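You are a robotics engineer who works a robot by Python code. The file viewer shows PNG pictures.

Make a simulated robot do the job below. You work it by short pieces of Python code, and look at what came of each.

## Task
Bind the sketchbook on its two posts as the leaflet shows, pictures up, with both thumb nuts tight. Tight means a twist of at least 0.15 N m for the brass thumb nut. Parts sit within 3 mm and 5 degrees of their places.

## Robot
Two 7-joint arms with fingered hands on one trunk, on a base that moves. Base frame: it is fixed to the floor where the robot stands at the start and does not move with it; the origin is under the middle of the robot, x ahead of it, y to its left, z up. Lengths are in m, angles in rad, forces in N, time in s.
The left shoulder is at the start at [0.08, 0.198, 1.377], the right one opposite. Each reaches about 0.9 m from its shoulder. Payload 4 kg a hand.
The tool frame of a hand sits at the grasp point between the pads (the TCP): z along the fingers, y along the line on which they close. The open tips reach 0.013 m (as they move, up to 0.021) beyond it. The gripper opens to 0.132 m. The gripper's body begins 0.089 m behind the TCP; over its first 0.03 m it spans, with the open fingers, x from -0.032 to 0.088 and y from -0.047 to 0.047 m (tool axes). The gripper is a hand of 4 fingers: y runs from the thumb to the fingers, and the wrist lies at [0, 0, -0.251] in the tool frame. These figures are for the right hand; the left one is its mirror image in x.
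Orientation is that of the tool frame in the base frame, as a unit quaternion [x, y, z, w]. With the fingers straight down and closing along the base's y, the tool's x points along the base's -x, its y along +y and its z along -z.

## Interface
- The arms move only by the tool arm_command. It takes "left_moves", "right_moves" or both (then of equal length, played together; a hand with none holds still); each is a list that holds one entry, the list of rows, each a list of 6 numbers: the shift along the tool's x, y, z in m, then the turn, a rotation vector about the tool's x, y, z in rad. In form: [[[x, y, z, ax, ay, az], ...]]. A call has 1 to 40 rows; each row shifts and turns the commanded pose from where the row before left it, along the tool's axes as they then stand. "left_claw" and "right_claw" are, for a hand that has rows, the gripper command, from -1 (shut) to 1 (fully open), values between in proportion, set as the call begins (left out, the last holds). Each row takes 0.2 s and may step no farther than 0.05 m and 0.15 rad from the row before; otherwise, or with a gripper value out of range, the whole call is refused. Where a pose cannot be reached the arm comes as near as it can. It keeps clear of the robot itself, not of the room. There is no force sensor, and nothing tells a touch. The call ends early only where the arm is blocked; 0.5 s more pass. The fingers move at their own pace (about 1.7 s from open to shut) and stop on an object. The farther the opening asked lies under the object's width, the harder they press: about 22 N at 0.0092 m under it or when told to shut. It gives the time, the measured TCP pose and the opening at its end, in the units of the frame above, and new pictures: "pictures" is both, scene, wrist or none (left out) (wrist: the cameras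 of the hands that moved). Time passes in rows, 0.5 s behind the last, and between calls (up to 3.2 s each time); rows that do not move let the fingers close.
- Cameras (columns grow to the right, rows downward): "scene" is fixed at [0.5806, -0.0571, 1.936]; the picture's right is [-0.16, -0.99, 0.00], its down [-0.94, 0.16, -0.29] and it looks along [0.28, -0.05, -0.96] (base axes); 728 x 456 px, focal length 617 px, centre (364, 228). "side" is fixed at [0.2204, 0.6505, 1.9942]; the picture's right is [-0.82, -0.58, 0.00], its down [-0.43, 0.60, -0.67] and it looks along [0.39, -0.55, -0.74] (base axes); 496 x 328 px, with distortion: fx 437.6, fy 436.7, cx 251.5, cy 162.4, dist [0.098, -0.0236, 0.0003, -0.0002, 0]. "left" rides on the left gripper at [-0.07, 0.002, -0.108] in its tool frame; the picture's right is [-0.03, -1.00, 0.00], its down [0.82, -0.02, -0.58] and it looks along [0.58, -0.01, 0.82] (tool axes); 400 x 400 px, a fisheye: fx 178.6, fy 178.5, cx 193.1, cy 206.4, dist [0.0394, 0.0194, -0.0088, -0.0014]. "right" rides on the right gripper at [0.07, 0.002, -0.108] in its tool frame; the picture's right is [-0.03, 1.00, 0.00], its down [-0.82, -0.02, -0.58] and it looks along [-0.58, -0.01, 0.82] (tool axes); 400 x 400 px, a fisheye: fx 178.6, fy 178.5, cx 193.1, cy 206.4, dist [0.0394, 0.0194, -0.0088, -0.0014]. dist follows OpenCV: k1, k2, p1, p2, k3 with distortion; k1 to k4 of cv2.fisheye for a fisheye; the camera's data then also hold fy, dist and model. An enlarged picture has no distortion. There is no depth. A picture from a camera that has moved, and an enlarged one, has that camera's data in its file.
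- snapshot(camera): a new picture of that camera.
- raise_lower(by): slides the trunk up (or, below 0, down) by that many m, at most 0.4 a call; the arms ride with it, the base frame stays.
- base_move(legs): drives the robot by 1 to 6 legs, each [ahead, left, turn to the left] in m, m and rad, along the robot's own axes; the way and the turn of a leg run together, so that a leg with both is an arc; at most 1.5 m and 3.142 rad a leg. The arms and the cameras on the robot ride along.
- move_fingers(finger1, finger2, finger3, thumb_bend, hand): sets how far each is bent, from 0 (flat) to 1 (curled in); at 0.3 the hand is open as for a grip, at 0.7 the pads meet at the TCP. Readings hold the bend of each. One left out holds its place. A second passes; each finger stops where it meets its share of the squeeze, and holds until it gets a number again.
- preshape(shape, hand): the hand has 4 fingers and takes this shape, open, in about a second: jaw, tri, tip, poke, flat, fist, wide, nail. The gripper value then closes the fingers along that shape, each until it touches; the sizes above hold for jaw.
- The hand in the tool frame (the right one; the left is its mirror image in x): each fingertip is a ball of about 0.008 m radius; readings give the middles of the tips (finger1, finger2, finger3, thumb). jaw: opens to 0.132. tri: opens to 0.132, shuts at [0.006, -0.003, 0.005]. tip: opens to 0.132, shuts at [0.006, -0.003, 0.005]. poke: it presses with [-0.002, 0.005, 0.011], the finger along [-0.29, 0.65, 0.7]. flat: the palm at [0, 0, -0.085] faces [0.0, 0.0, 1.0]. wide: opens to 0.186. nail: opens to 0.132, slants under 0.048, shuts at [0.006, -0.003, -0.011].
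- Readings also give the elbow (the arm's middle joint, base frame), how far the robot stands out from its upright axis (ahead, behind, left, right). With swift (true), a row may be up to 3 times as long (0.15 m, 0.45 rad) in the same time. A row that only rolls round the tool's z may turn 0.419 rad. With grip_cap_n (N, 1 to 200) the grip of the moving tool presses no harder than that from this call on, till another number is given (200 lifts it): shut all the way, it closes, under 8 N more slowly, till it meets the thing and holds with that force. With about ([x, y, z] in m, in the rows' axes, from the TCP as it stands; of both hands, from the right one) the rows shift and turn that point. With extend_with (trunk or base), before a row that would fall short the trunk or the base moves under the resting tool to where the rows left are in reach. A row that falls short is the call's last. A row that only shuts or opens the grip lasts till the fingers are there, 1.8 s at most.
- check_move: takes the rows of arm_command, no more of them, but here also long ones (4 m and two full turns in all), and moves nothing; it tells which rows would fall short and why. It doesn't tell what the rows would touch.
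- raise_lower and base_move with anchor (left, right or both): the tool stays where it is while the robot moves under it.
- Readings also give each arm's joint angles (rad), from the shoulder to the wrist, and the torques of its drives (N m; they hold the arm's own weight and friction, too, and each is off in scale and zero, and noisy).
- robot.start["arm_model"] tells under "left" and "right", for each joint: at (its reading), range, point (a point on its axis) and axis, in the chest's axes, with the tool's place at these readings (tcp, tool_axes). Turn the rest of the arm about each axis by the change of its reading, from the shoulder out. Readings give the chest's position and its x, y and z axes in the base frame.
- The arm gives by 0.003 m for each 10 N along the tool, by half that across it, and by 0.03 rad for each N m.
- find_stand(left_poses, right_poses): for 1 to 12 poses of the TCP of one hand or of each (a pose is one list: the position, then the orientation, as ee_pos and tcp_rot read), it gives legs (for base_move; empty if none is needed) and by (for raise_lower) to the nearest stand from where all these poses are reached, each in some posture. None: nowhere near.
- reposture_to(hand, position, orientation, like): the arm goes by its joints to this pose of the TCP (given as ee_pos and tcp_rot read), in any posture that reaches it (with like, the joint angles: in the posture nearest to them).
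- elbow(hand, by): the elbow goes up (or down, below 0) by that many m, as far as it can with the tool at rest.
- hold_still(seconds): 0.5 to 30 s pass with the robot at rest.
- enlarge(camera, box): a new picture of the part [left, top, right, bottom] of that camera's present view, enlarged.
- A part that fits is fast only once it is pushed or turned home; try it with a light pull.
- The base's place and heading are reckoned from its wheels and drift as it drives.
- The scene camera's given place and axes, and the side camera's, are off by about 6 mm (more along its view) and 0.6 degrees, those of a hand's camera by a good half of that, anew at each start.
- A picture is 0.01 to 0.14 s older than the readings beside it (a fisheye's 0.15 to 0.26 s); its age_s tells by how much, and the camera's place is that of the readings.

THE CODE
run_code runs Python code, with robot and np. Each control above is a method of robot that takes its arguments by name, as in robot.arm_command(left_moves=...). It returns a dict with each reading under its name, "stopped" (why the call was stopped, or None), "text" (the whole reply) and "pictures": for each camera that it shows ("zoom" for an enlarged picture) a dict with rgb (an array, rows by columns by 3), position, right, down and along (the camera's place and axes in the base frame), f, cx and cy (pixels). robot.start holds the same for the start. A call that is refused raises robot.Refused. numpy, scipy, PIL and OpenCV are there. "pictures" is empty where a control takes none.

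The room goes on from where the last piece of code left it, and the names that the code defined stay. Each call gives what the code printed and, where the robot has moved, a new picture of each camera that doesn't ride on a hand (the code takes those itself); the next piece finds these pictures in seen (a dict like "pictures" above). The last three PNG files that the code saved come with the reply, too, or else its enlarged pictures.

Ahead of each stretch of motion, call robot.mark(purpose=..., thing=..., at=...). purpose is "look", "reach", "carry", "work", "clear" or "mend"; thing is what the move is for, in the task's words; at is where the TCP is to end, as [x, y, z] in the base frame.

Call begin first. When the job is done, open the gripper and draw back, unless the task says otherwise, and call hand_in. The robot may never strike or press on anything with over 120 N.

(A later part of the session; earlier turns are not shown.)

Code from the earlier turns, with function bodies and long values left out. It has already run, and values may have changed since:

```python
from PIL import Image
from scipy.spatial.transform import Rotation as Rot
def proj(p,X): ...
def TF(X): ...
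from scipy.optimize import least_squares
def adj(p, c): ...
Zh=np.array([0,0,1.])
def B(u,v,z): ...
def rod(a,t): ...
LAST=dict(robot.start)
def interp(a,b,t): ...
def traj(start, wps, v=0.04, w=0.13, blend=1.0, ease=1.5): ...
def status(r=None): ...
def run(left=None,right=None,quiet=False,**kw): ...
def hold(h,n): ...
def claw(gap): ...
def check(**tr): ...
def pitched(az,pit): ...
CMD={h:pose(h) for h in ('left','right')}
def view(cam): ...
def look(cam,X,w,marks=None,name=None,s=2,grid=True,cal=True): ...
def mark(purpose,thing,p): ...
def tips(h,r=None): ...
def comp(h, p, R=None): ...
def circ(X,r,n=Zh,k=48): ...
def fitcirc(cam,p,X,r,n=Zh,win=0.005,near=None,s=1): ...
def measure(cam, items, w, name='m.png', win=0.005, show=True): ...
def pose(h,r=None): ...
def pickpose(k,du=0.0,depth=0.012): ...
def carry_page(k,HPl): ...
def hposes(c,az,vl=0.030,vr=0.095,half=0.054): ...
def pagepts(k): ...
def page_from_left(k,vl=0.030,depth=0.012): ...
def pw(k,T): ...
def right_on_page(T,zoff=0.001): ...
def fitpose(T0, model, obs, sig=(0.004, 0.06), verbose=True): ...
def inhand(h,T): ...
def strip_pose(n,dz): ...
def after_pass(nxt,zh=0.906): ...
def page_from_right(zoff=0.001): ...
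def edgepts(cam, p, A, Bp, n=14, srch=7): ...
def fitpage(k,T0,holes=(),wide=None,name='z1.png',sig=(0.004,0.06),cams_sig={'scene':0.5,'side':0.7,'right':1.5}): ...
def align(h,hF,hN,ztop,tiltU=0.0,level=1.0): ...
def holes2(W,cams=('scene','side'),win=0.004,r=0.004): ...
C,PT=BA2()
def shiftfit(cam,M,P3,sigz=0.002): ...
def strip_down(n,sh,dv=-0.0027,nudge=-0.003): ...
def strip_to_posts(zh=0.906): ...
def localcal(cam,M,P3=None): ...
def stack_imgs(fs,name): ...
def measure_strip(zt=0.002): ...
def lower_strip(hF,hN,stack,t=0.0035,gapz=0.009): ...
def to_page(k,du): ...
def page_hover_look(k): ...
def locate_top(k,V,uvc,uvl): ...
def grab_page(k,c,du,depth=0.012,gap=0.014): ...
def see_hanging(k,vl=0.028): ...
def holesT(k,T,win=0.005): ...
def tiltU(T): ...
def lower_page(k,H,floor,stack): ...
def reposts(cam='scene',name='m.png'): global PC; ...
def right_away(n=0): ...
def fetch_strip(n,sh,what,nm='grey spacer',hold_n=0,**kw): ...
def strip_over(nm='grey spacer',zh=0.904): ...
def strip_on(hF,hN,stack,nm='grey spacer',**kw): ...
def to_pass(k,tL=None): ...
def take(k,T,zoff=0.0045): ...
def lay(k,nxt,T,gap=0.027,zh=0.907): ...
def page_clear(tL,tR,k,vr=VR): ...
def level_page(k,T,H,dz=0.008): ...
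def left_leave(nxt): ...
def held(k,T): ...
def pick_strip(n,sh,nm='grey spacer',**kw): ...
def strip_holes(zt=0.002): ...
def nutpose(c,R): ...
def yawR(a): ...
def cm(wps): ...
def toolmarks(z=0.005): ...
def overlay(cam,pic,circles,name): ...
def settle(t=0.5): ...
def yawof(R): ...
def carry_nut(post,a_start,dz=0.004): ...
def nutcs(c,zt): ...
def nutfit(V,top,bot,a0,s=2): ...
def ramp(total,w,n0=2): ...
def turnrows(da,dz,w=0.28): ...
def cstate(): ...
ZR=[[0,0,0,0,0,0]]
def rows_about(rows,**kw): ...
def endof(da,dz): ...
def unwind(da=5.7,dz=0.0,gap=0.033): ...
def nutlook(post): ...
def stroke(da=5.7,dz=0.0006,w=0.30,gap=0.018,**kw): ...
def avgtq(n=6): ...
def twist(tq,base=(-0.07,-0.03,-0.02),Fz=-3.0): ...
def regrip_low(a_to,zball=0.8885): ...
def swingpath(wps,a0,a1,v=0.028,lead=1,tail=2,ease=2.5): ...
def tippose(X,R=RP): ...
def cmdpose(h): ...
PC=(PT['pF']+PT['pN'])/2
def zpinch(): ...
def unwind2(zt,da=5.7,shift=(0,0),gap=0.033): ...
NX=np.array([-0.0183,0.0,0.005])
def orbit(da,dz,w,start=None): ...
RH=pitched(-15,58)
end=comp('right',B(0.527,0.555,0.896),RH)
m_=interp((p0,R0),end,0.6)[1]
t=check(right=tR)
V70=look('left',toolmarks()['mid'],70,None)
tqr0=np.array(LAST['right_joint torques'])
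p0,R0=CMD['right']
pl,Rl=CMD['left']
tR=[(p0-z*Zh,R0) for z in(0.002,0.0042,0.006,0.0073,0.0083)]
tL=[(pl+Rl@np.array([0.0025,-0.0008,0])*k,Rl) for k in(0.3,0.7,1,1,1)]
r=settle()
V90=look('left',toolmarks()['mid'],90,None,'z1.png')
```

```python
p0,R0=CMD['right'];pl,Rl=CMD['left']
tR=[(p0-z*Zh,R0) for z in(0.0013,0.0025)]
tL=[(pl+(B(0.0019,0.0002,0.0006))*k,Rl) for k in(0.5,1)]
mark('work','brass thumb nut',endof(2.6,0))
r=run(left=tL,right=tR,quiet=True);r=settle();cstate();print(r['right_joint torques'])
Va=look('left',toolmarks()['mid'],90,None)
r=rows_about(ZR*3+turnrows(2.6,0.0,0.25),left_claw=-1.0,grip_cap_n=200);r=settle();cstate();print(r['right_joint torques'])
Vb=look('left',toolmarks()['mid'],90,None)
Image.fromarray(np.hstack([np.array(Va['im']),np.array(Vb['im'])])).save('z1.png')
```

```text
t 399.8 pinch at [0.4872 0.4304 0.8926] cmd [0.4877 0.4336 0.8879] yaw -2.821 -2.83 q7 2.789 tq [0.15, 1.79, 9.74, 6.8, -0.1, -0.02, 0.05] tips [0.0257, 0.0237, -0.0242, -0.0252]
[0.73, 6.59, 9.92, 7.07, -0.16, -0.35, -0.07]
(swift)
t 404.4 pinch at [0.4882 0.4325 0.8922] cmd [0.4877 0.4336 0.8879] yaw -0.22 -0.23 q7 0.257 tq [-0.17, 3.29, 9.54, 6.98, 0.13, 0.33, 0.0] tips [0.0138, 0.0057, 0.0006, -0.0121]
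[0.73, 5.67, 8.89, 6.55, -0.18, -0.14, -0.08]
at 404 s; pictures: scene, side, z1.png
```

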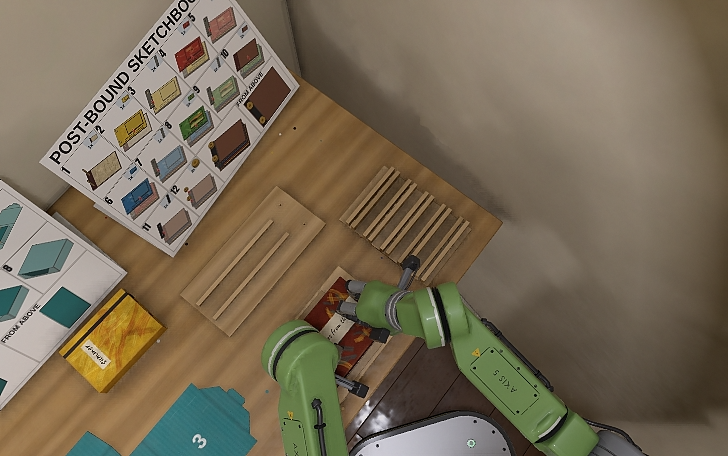

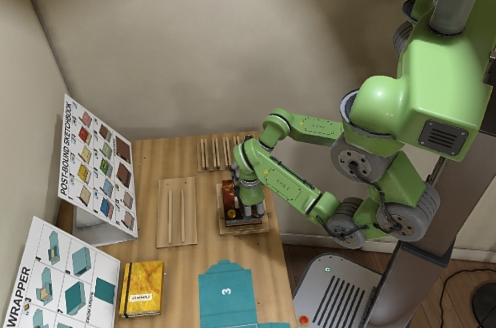

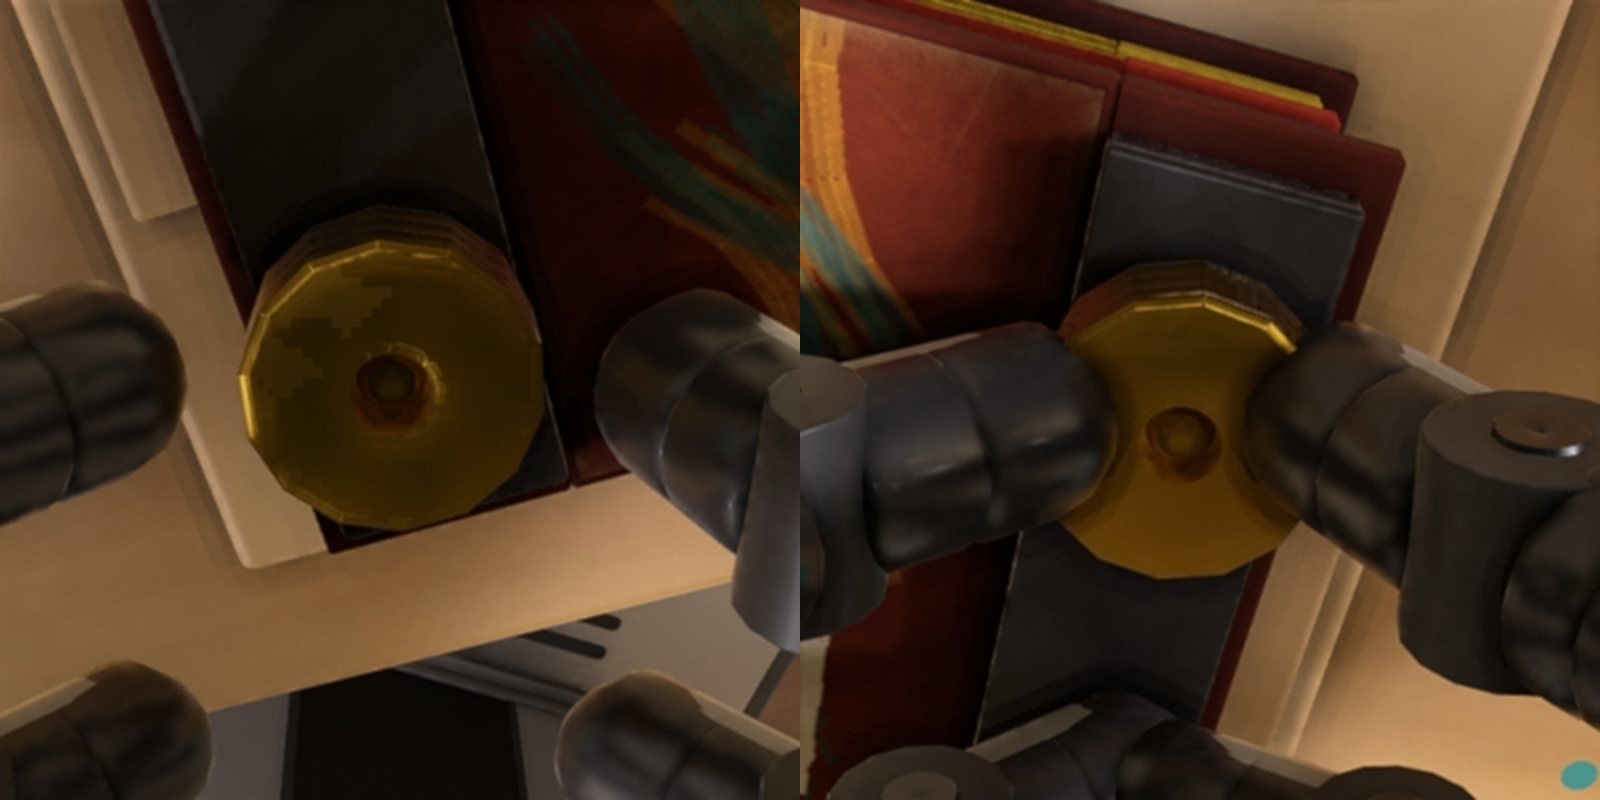

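```python
print(LAST['left_fingertips'],LAST['left_bend']);print(LAST['right_fingertips'],LAST['right_bend']);status()
print([TF(t).round(4) for t in tips('right')])
Vz=look('left',toolmarks()['mid'],36,None,'z1.png')
look('right',B(0.527,0.555,0.88),120,None,'z2.png');look('side',PT['pN'],50,None,'z3.png');
```

```text
[[-0.0175, 0.0138, 0.0039], [0.0178, 0.0057, 0.0046], [0.0185, 0.0006, -0.0004], [-0.02, -0.0121, 0.0047]] [0.67, 0.71, 0.75, 0.66]
[[0.0179, 0.0012, 0.0042], [-0.0174, 0.0007, 0.0041], [-0.0184, -0.0074, 0.0062], [0.0186, -0.0068, 0.0054]] [0.73, 0.73, 0.7, 0.7]
left at [0.506  0.4285 0.8972] off mm [ 0.5 -0.9  4.3] rot [0.0009 0.0027 0.0101] gap 0.0096 q [-0.1  -0.78  1.21  1.43  0.88 -2.36  0.26] elb [0.28 0.23 1.1 ]
right at [0.5285 0.5538 0.8868] off mm [0.1 0.8 0.6] rot [ 0.0006 -0.0048 -0.0002] gap 0.0 q [-0.53 -0.36  0.74  1.45  2.88  1.57 -0.82] elb [0.1  0.56 1.06]
t 404.4 chest [0.3171, -0.1898, 1.3547] stopped None
[array([0.5344, 0.5708, 0.8825]), array([0.5255, 0.5366, 0.883 ]), array([0.5329, 0.5336, 0.8855]), array([0.5417, 0.5695, 0.8858])]
at 404 s; pictures: z1.png, z2.png, z3.png
```

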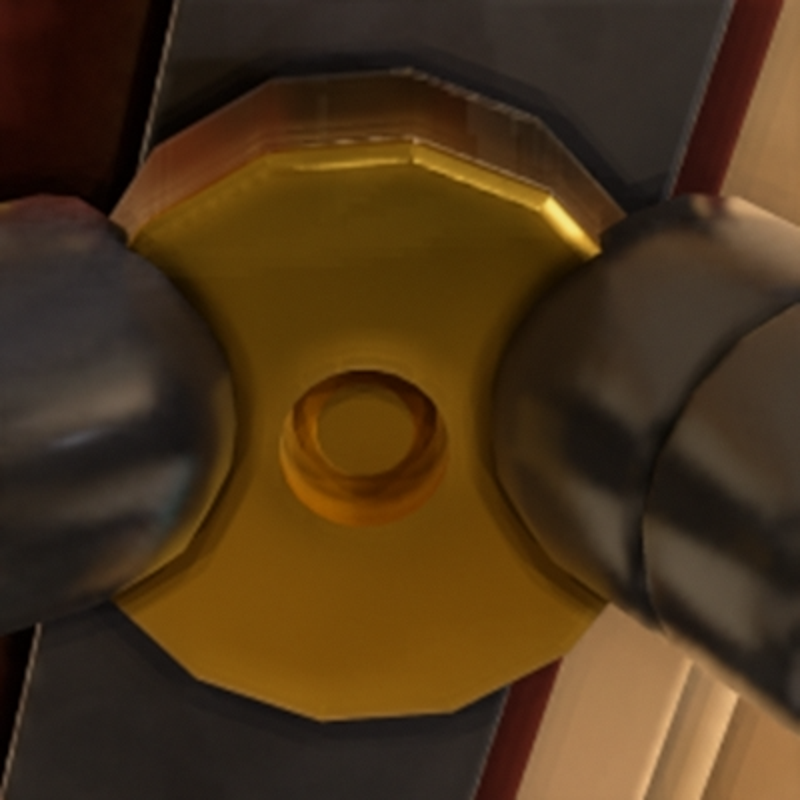

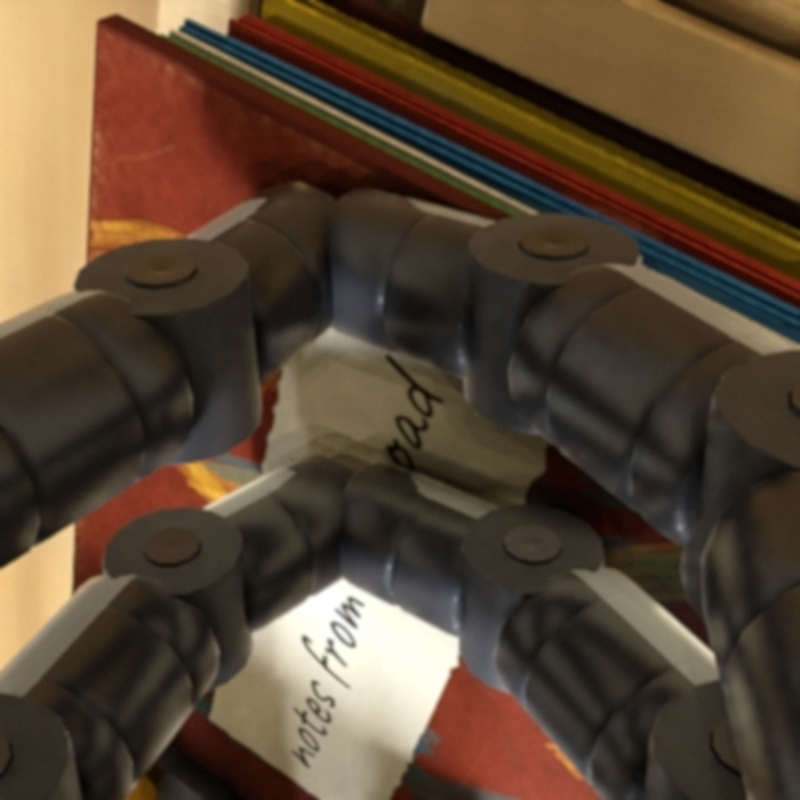

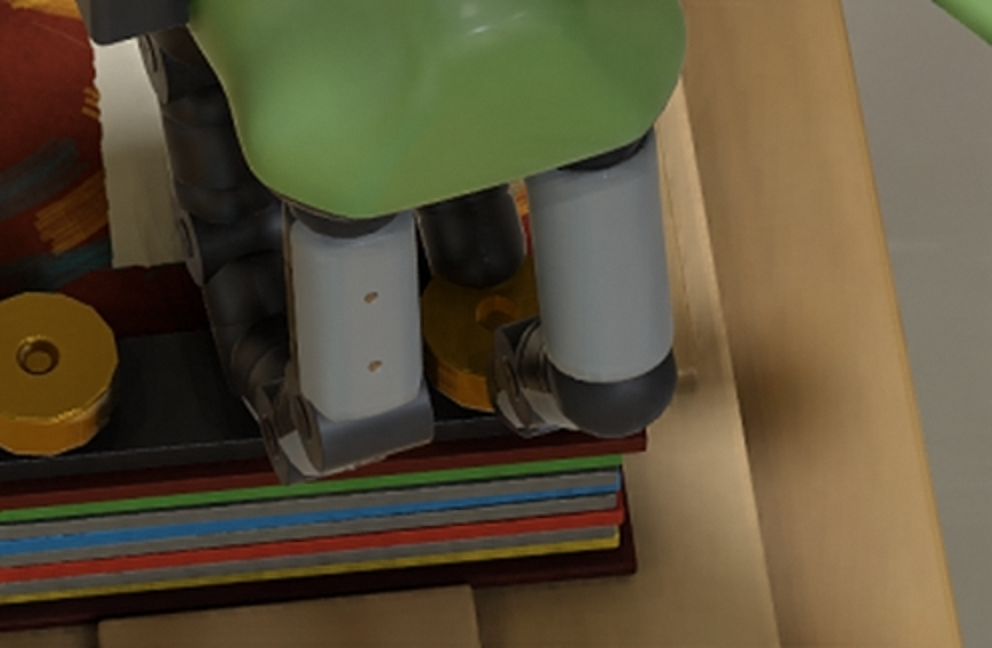

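```python
MOUNT=np.array([[-0.026,0.8156,0.578],[-0.9997,-0.022,-0.0139],[0.0014,-0.5782,0.8159]]);MOUNT=Rot.from_matrix(MOUNT).as_matrix()
def toolof():
    p=view('left');Rc=Rot.from_matrix(np.array([p['right'],p['down'],p['along']]).T).as_matrix();R=Rc@MOUNT.T
    return p['position']-R@np.array([-0.07,0.002,-0.108]),R
def nutin(V,top,s=2):
    q=adj(V,C['left']);p,R=toolof()
    def res(x): return np.concatenate([proj(q,p+R@(x[:3]+np.array([0.0123*np.cos(x[3]+i*2*np.pi/14),0.0123*np.sin(x[3]+i*2*np.pi/14),0.0005])))-np.array(uv)/s for i,uv in top.items()])
    so=min((least_squares(res,np.r_[-0.02,0,0.003,a0],x_scale=[.001,.001,.001,.05]) for a0 in(np.pi,2.0,4.0,0.5)),key=lambda s_:s_.cost)
    print('nut top in tool',(so.x[:3]*1000).round(1),'phase',np.degrees(so.x[3]).round(1),'rms px',np.sqrt((so.fun**2).mean()).round(2),'world',TF(p+R@so.x[:3]).round(4));return so.x
x=nutin(Vz,{0:(415,140),-1:(268,153),1:(553,195),8:(200,678),7:(325,720),6:(455,712),5:(560,662)})
x=nutin(Va,{0:(380,240),1:(453,249),2:(510,286),3:(543,343),-1:(310,262),-2:(260,308),-3:(239,375),-4:(249,438),-5:(286,488),-6:(343,521),7:(410,529),6:(472,512)}) if False else None
print(Vz['f'],Vz['cx'],Vz['cy'])
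```

```text
nut top in tool [-18.5   2.3   0.5] phase 187.2 rms px 1.87 world [0.4892 0.4336 0.8962]
1492.2 171.8 517.8
at 404 s; pictures: none, as the robot has not moved
```

```python
p0,R0=CMD['right']
mark('work','sketchbook',pose('right')[0]-0.003*Zh)
r=run(left=hold('left',4),right=[(p0-z*Zh,R0) for z in(0.001,0.002,0.003,0.004)],left_claw=claw(0.031),quiet=True);r=settle();cstate();print(r['right_joint torques'],r['right_fingertips'],[TF(t).round(4) for t in tips('right')])
V90=look('left',toolmarks()['mid'],90,None);Vz=look('left',toolmarks()['mid'],36,None)
Image.fromarray(np.hstack([np.array(V90['im']),np.array(Vz['im'])])).save('z1.png')
```

```text
t 407.0 pinch at [0.4878 0.4322 0.8926] cmd [0.4877 0.4336 0.8879] yaw -0.223 -0.23 q7 0.257 tq [0.18, 3.11, 9.46, 6.71, -0.06, 0.09, 0.0] tips [0.024, 0.0242, -0.0233, -0.0232]
[0.26, 4.1, 6.24, 4.35, -0.36, 0.12, 0.0] [[0.0178, -0.0006, 0.0023], [-0.0174, 0.0006, 0.0029], [-0.0184, -0.0081, 0.0072], [0.019, -0.0088, 0.006]] [array([0.5329, 0.5702, 0.8837]), array([0.523 , 0.5364, 0.8827]), array([0.532 , 0.5329, 0.8837]), array([0.5419, 0.569 , 0.8849])]
at 407 s; pictures: scene, side, z1.png
```

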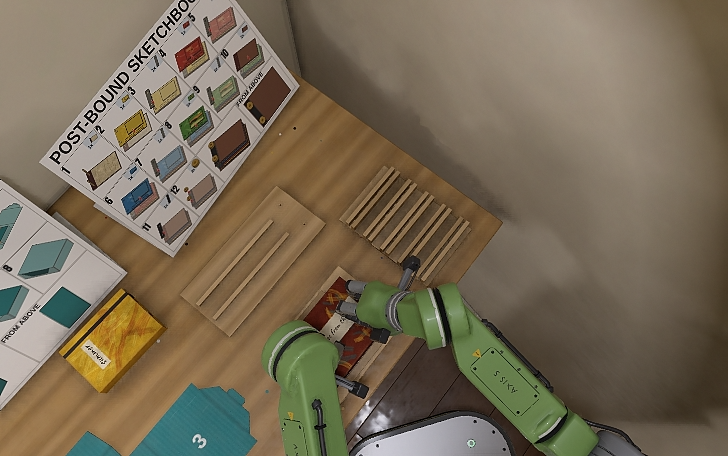

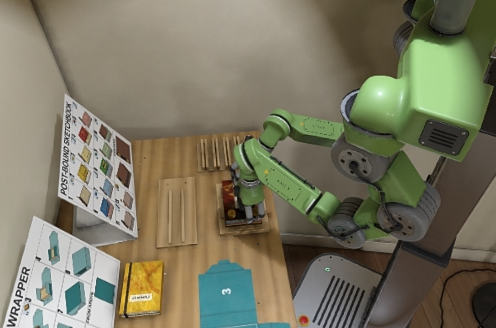

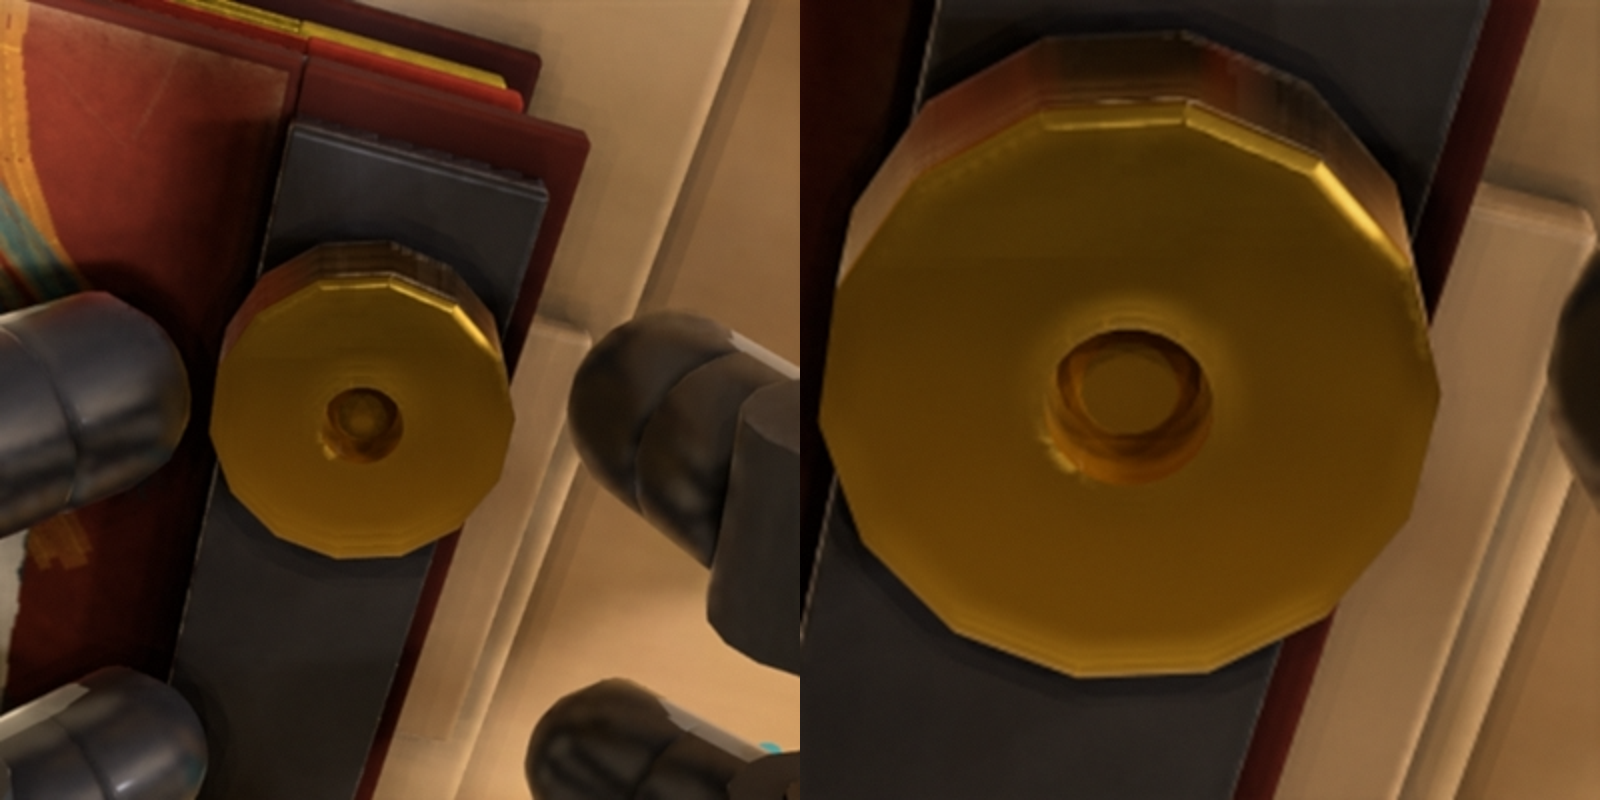

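```python
tqN0=avgtq(3)
mark('work','brass thumb nut',endof(1.2,0.0005))
r=rows_about([[0.001,0.001,0.0005,0,0,0]],left_claw=claw(0.031))
r=rows_about(ZR*2+turnrows(1.2,0,0.2),left_claw=claw(0.018),grip_cap_n=14);cstate();tq=avgtq(3);twist(tq,base=(tqN0[4],tqN0[5],-0.02),Fz=0);print(LAST['left_fingertips'])
V90=look('left',toolmarks()['mid'],90,None);Vz=look('left',toolmarks()['mid'],36,None)
Image.fromarray(np.hstack([np.array(V90['im']),np.array(Vz['im'])])).save('z1.png')
```

```text
tq mean [-0.013  2.943  9.417  6.573 -0.047 -0.023  0.01 ] sd [0.066 0.213 0.272 0.091 0.031 0.005 0.028]
(swift)
t 411.7 pinch at [0.4884 0.4333 0.8909] cmd [0.4889 0.4344 0.8874] yaw 0.976 0.97 q7 -0.796 tq [-0.29, 3.9, 9.32, 6.67, 0.03, -0.04, 0.0] tips [0.0172, 0.0163, -0.0174, -0.018]
tq mean [ 0.233  3.88   9.093  6.363 -0.093  0.06   0.037] sd [0.119 0.147 0.202 0.11  0.066 0.008 0.029]
side force N [0.6 0. ] clockwise twist N m -0.061
[[-0.0178, 0.0172, 0.0062], [0.0178, 0.0163, 0.0049], [0.0177, -0.0174, 0.0051], [-0.0177, -0.018, 0.0064]]
at 413 s; pictures: scene, side, z1.png
```

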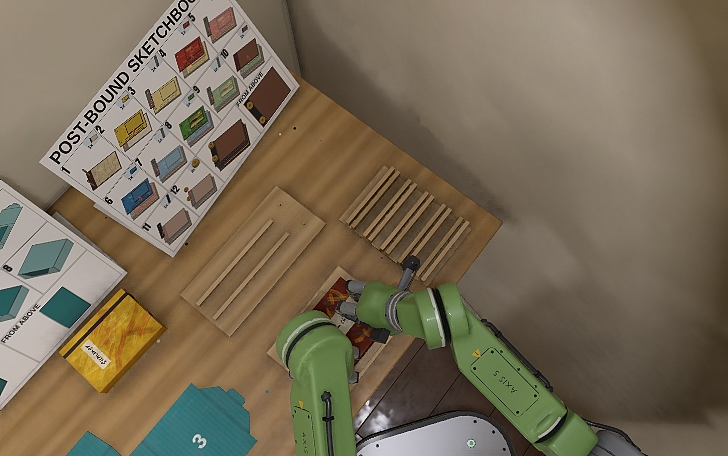

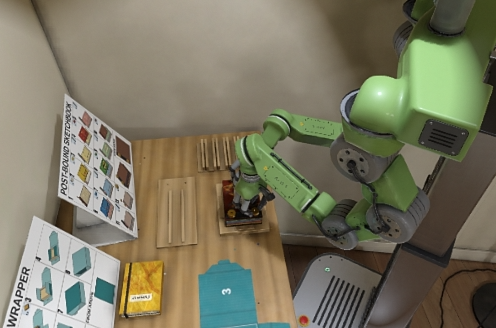

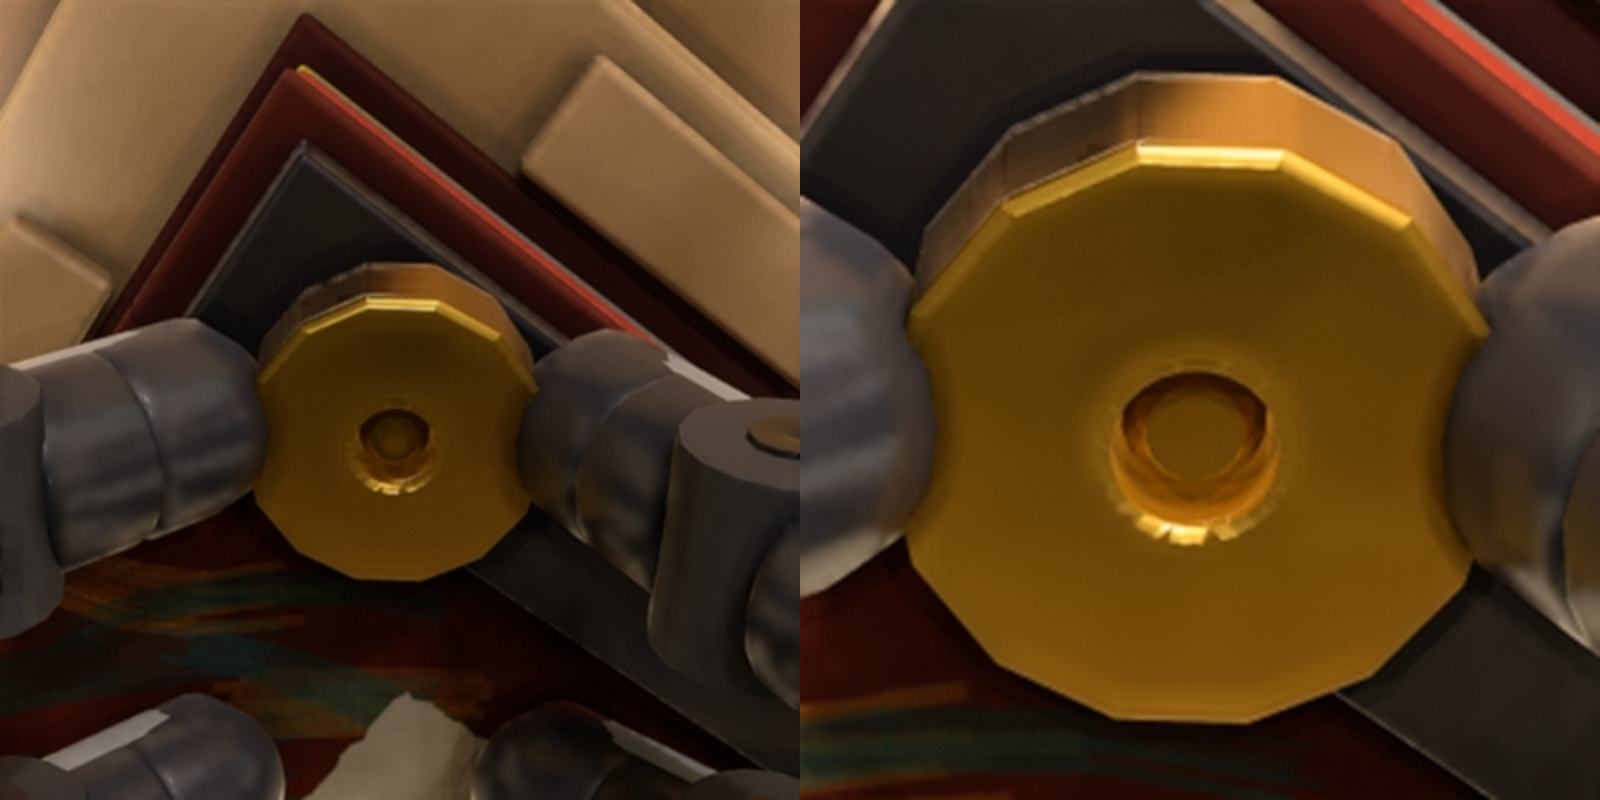

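```python
def turnmore(da,w=0.17,dz=0.0,n=3,base=None,**kw):
    mark('work','brass thumb nut',endof(da,dz))
    r=rows_about(turnrows(da,dz,w),**kw);cstate();tq=avgtq(n);t=twist(tq,base=base or (tqN0[4],tqN0[5],-0.02),Fz=0);print(LAST['left_fingertips'],'right tq',LAST['right_joint torques'])
    V90=look('left',toolmarks()['mid'],90,None);Vz=look('left',toolmarks()['mid'],36,None)
    Image.fromarray(np.hstack([np.array(V90['im']),np.array(Vz['im'])])).save('z1.png');return t
turnmore(1.0,n=2);
```

```text
(swift)
t 415.5 pinch at [0.4897 0.4327 0.8912] cmd [0.4889 0.4344 0.8874] yaw 1.974 1.97 q7 -1.651 tq [-0.24, 2.78, 8.54, 5.95, -0.01, -0.11, 0.12] tips [0.0186, 0.0163, -0.0174, -0.018]
tq mean [ 0.225  2.69   8.28   6.035 -0.08  -0.105  0.06 ] sd [0.095 0.08  0.14  0.105 0.03  0.085 0.02 ]
side force N [-1.1  0.2] clockwise twist N m -0.062
[[-0.018, 0.0186, 0.0053], [0.0178, 0.0163, 0.0049], [0.0177, -0.0174, 0.0051], [-0.0177, -0.018, 0.0064]] right tq [0.53, 2.64, 4.95, 3.57, -0.77, 0.49, -0.12]
at 417 s; pictures: scene, side, z1.png
```

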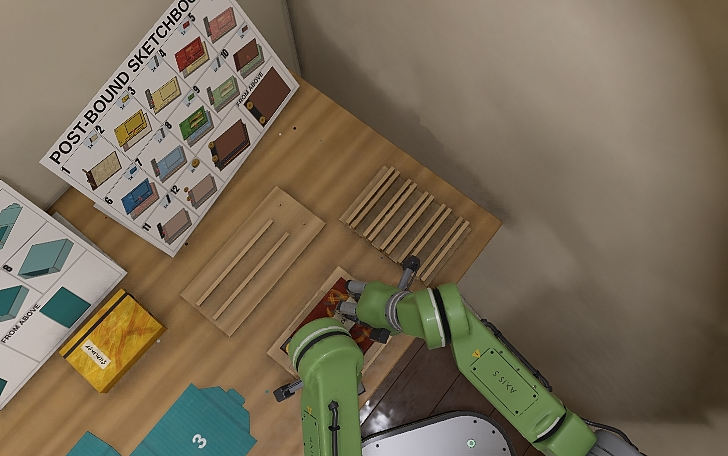

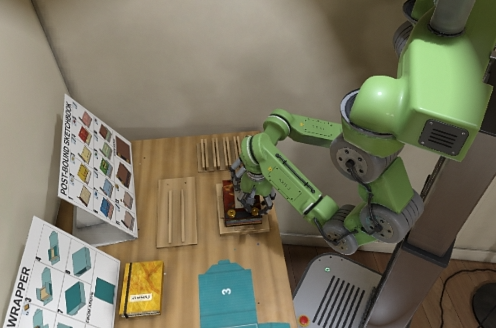

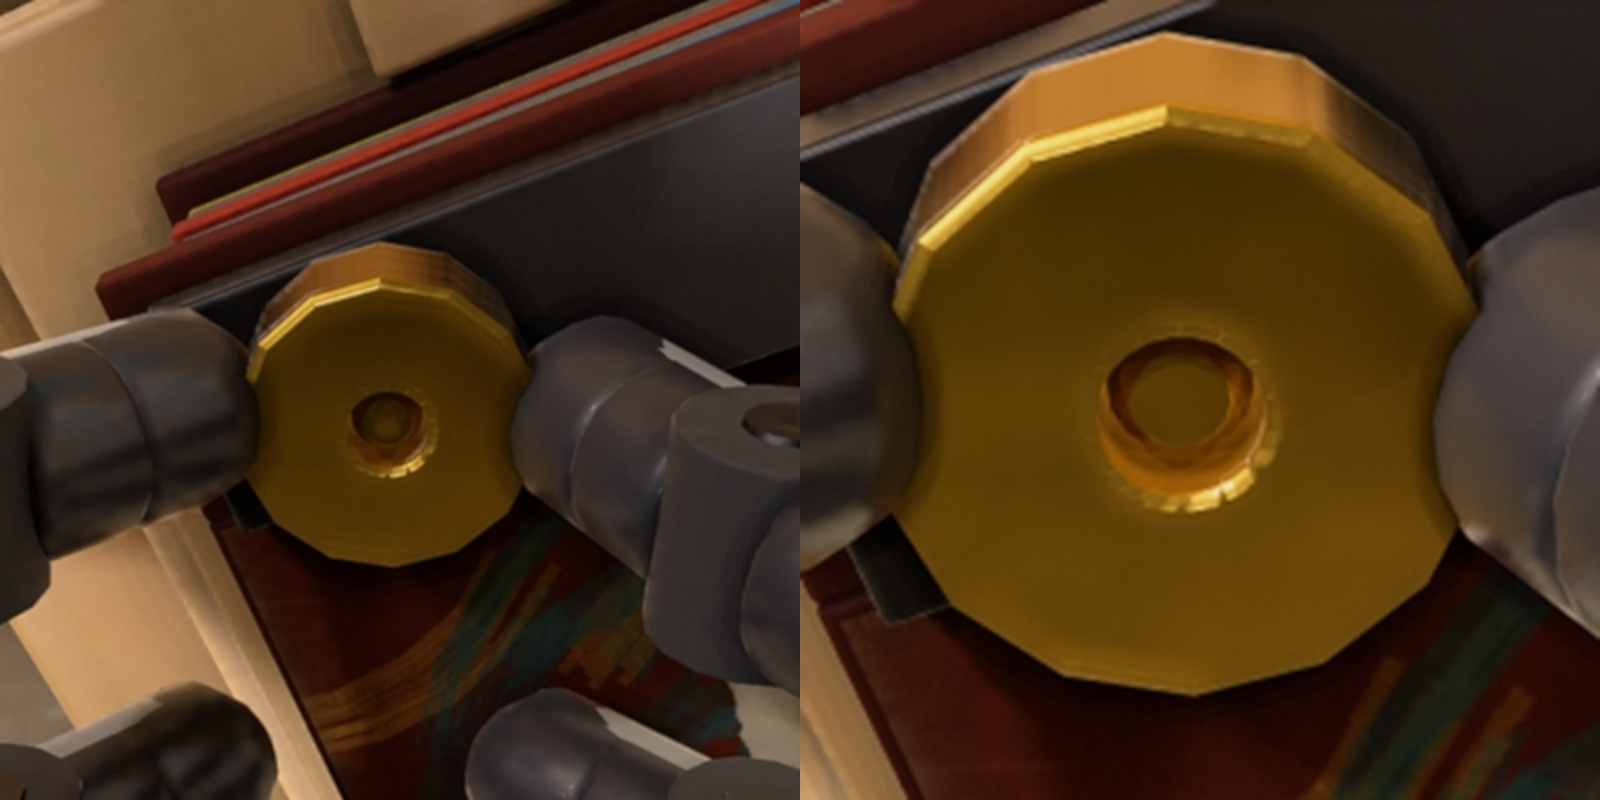

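```python
turnmore(0.9,n=2);
```

```text
t 418.7 pinch at [0.4895 0.4324 0.8919] cmd [0.4889 0.4344 0.8874] yaw 2.872 2.87 q7 -2.505 tq [0.29, 3.14, 7.74, 6.25, -0.02, 0.01, 0.03] tips [0.0168, 0.0163, -0.0174, -0.018]
tq mean [ 0.03   2.69   7.68   6.385  0.02  -0.025  0.025] sd [0.1   0.09  0.16  0.085 0.05  0.065 0.015]
side force N [-1.  -0.2] clockwise twist N m -0.032
[[-0.0181, 0.0182, 0.0052], [0.0178, 0.0163, 0.0049], [0.0177, -0.0174, 0.0051], [-0.0177, -0.018, 0.0064]] right tq [0.81, 2.66, 5.94, 5.29, -0.26, 0.36, -0.07]
at 420 s; pictures: scene, side, z1.png
```

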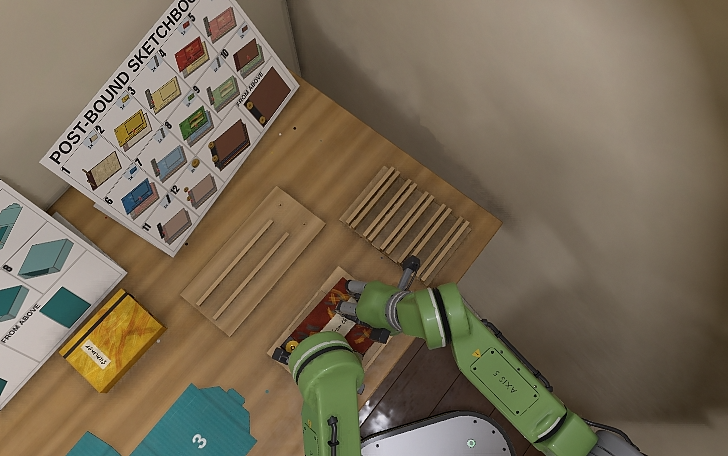

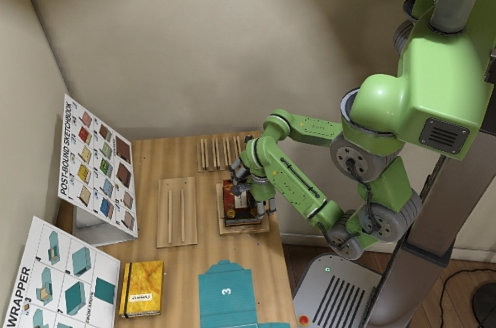

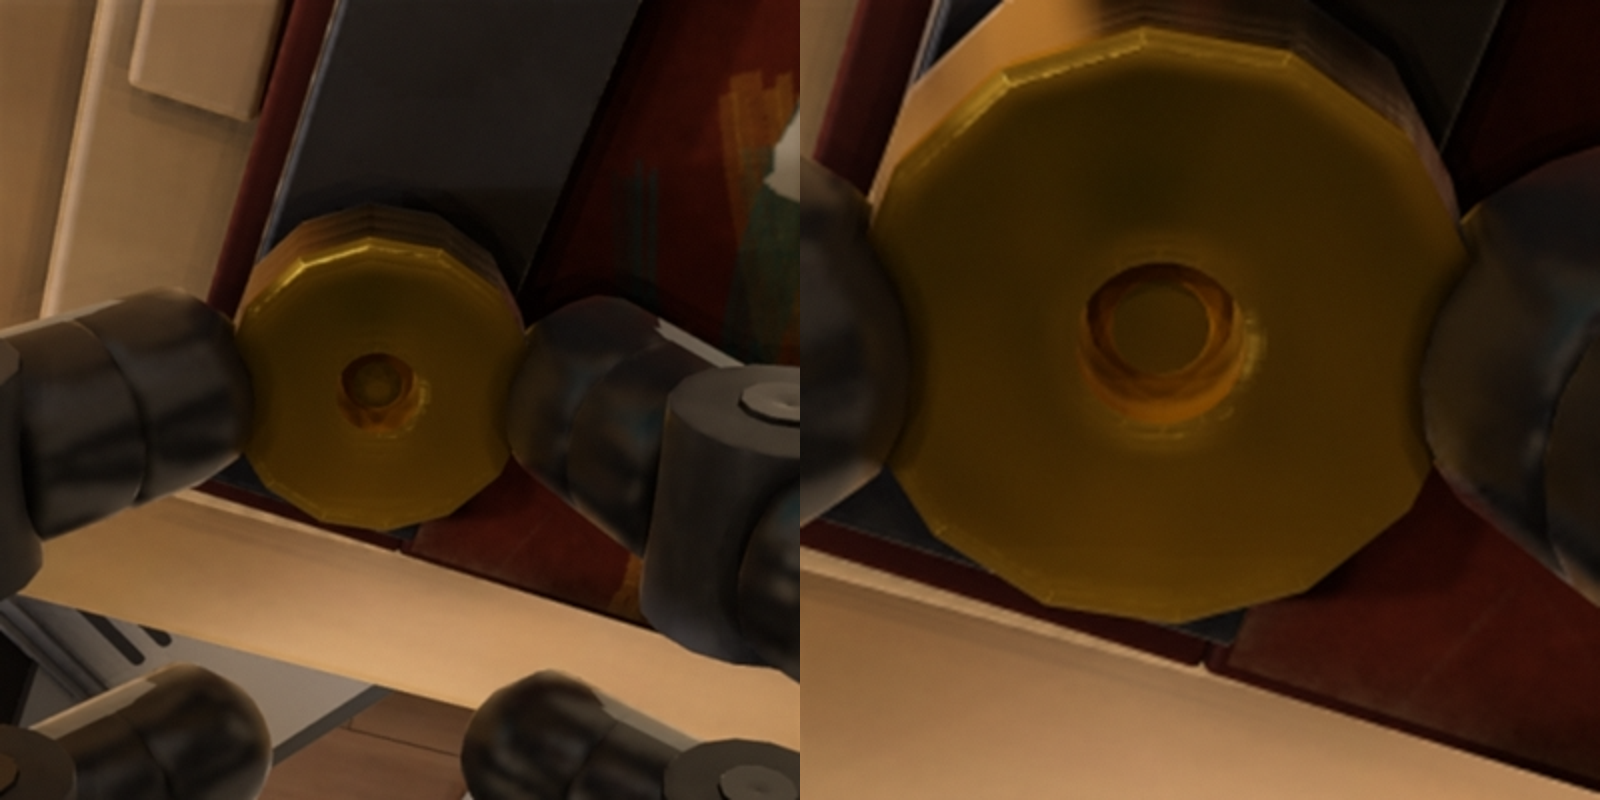

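```python
look('right',PT['pN']+B(0.02,0,-0.003),70,{n:PT[n] for n in('pN','pF')},'z2.png')
look('side',PC,50,{n:PT[n] for n in('pN','pF')},'z3.png')
Vz=look('left',toolmarks()['mid'],34,None);im=Vz['im'].crop((200,150,560,510)).resize((1080,1080),Image.BICUBIC);im=Image.fromarray(np.clip(np.array(im)*1.9,0,255).astype(np.uint8));im.save('z1.png');print(Vz['f'])
```

```text
1492.2
at 420 s; pictures: z2.png, z3.png, z1.png
```

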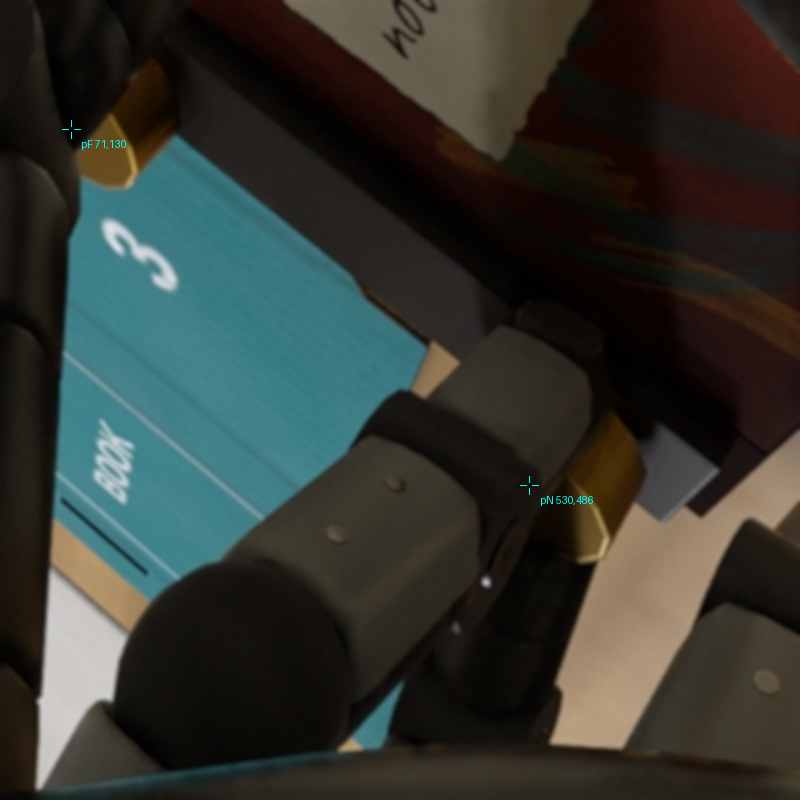

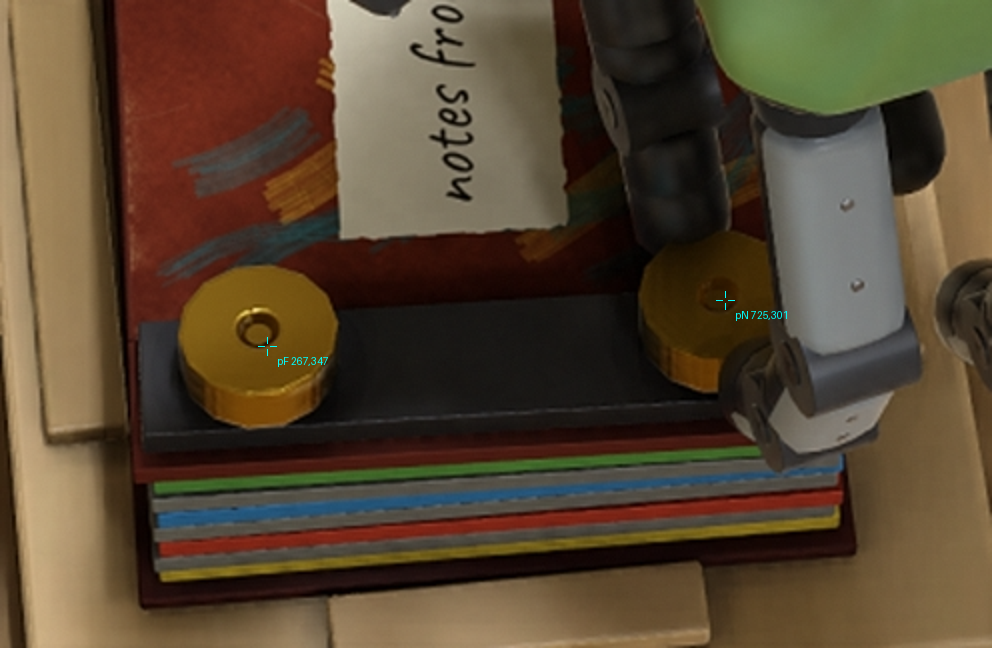

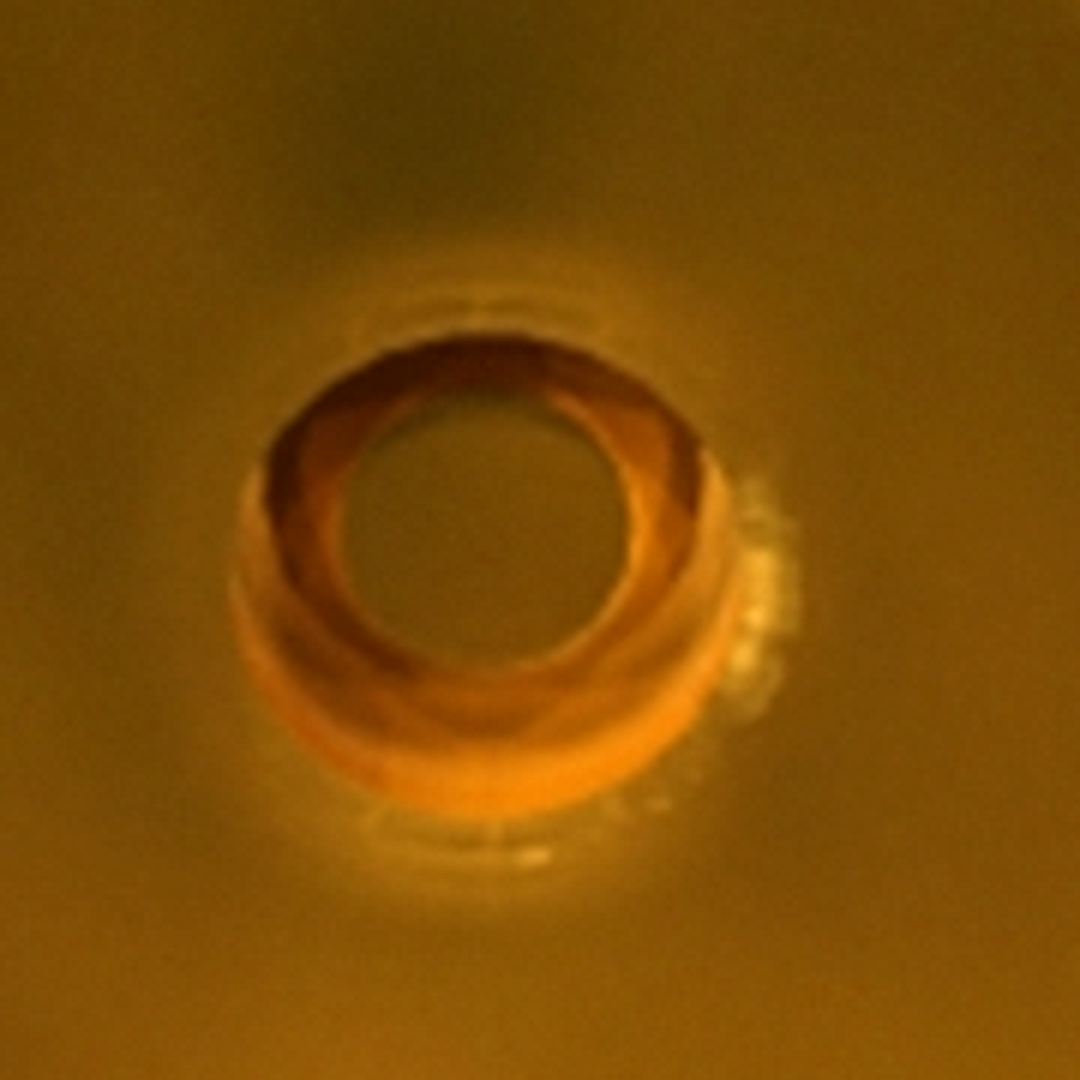

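```python
r=unwind2(0.8913,da=2.9,gap=0.032);tqN0=avgtq(3)
V90=look('left',toolmarks()['mid'],90,None);Vz=look('left',toolmarks()['mid'],36,None)
Image.fromarray(np.hstack([np.array(V90['im']),np.array(Vz['im'])])).save('z1.png');cstate()
```

```text
(swift)
t 423.0 pinch at [0.4882 0.4325 0.8919] cmd [0.4889 0.4344 0.8867] yaw -0.031 -0.03 q7 0.028 tq [-0.48, 3.57, 9.08, 6.54, -0.1, 0.0, 0.03] tips [0.0238, 0.0231, -0.024, -0.0241]
tq mean [-0.13   2.973  9.653  6.55  -0.043  0.047  0.03 ] sd [0.185 0.233 0.108 0.064 0.053 0.034 0.036]
t 424.7 pinch at [0.4881 0.4327 0.8909] cmd [0.4889 0.4344 0.8867] yaw -0.025 -0.03 q7 0.026 tq [-0.32, 2.68, 9.51, 6.64, -0.04, 0.0, 0.0] tips [0.0238, 0.0231, -0.024, -0.0241]
at 425 s; pictures: scene, side, z1.png
```

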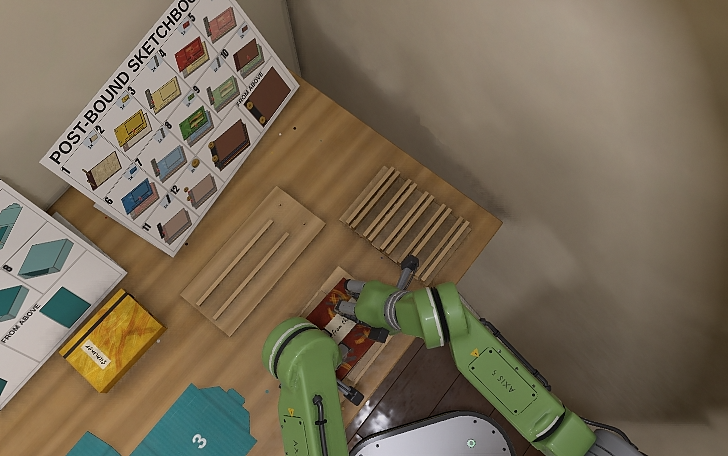

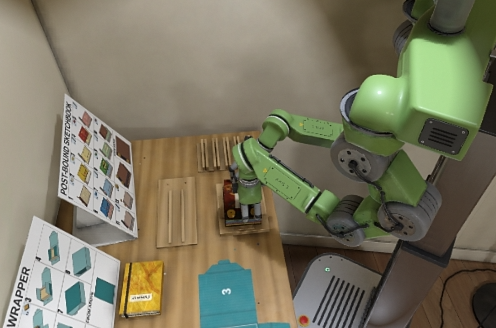

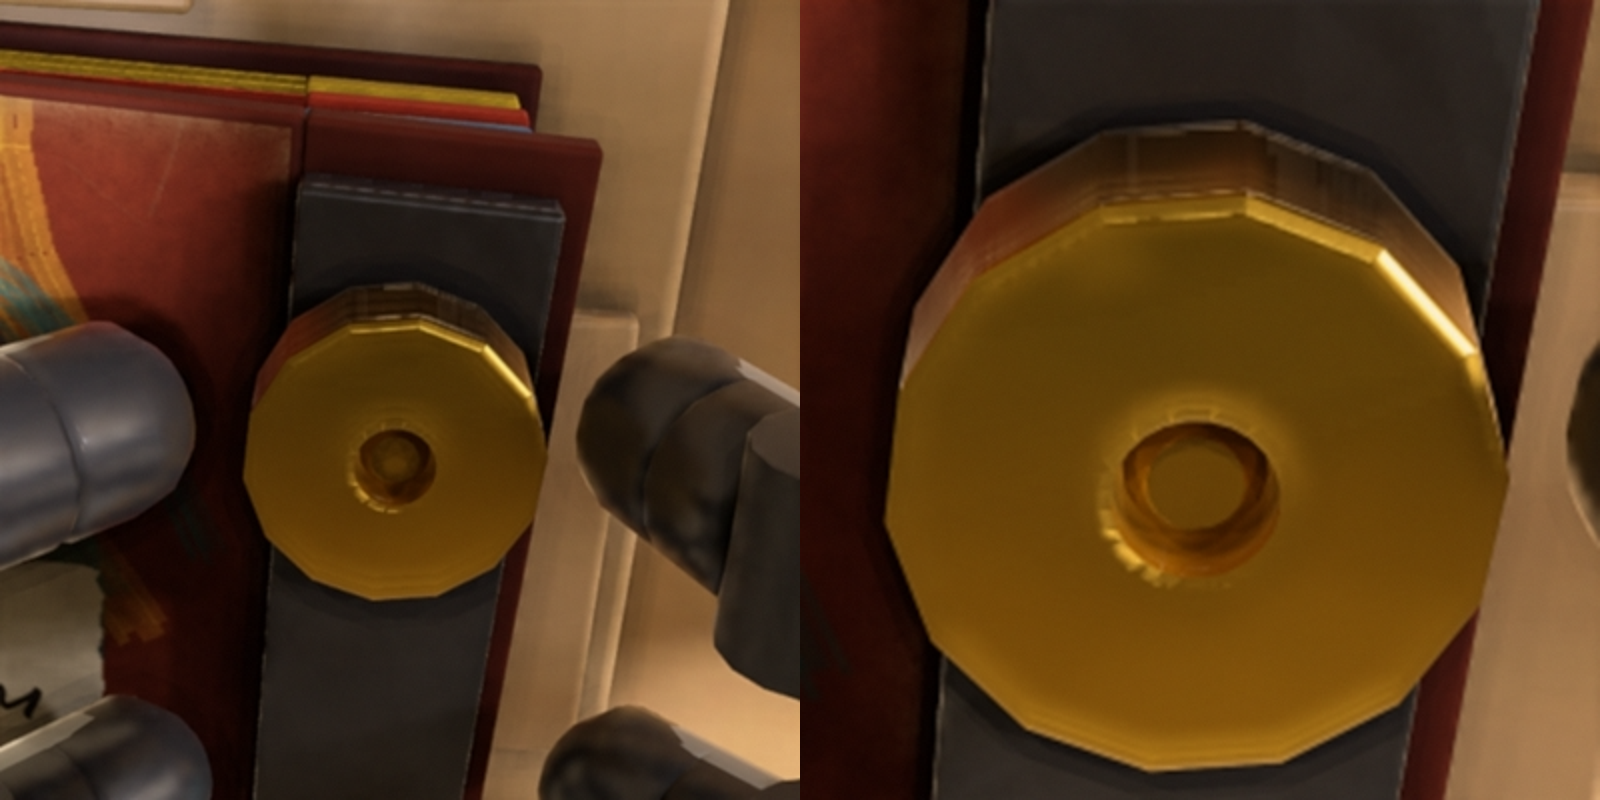

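```python
def holezoom(cam,X,w=34,half=120,gain=1.6):
    V=look(cam,X,w,None,s=1);uv=proj(adj(V,C[cam]),X);return V,uv
def crop(V,uv,half,gain=1.5,size=800):
    box=(int(uv[0])-half,int(uv[1])-half,int(uv[0])+half,int(uv[1])+half)
    im=Image.fromarray(V['rgb']).crop(box).resize((size,size),Image.BICUBIC);return np.clip(np.array(im)*gain,0,255).astype(np.uint8),box
XN=B(0.4897,0.4330,0.8934);XF=B(0.5620,0.4340,0.8934)
VN,uN=holezoom('left',XN);VF,uF=holezoom('left',XF)
a_,bN=crop(VN,uN,80);b_,bF=crop(VF,uF,80)
Image.fromarray(np.hstack([a_,b_])).save('z1.png');print(bN,bF)
look('left',(XN+XF)/2,170,{'N':XN,'F':XF},'z2.png')
look('right',XN-0.008*Zh,45,None,'z3.png');
```

```text
(117, 121, 277, 281) (119, 116, 279, 276)
at 429 s; pictures: z1.png, z2.png, z3.png
```

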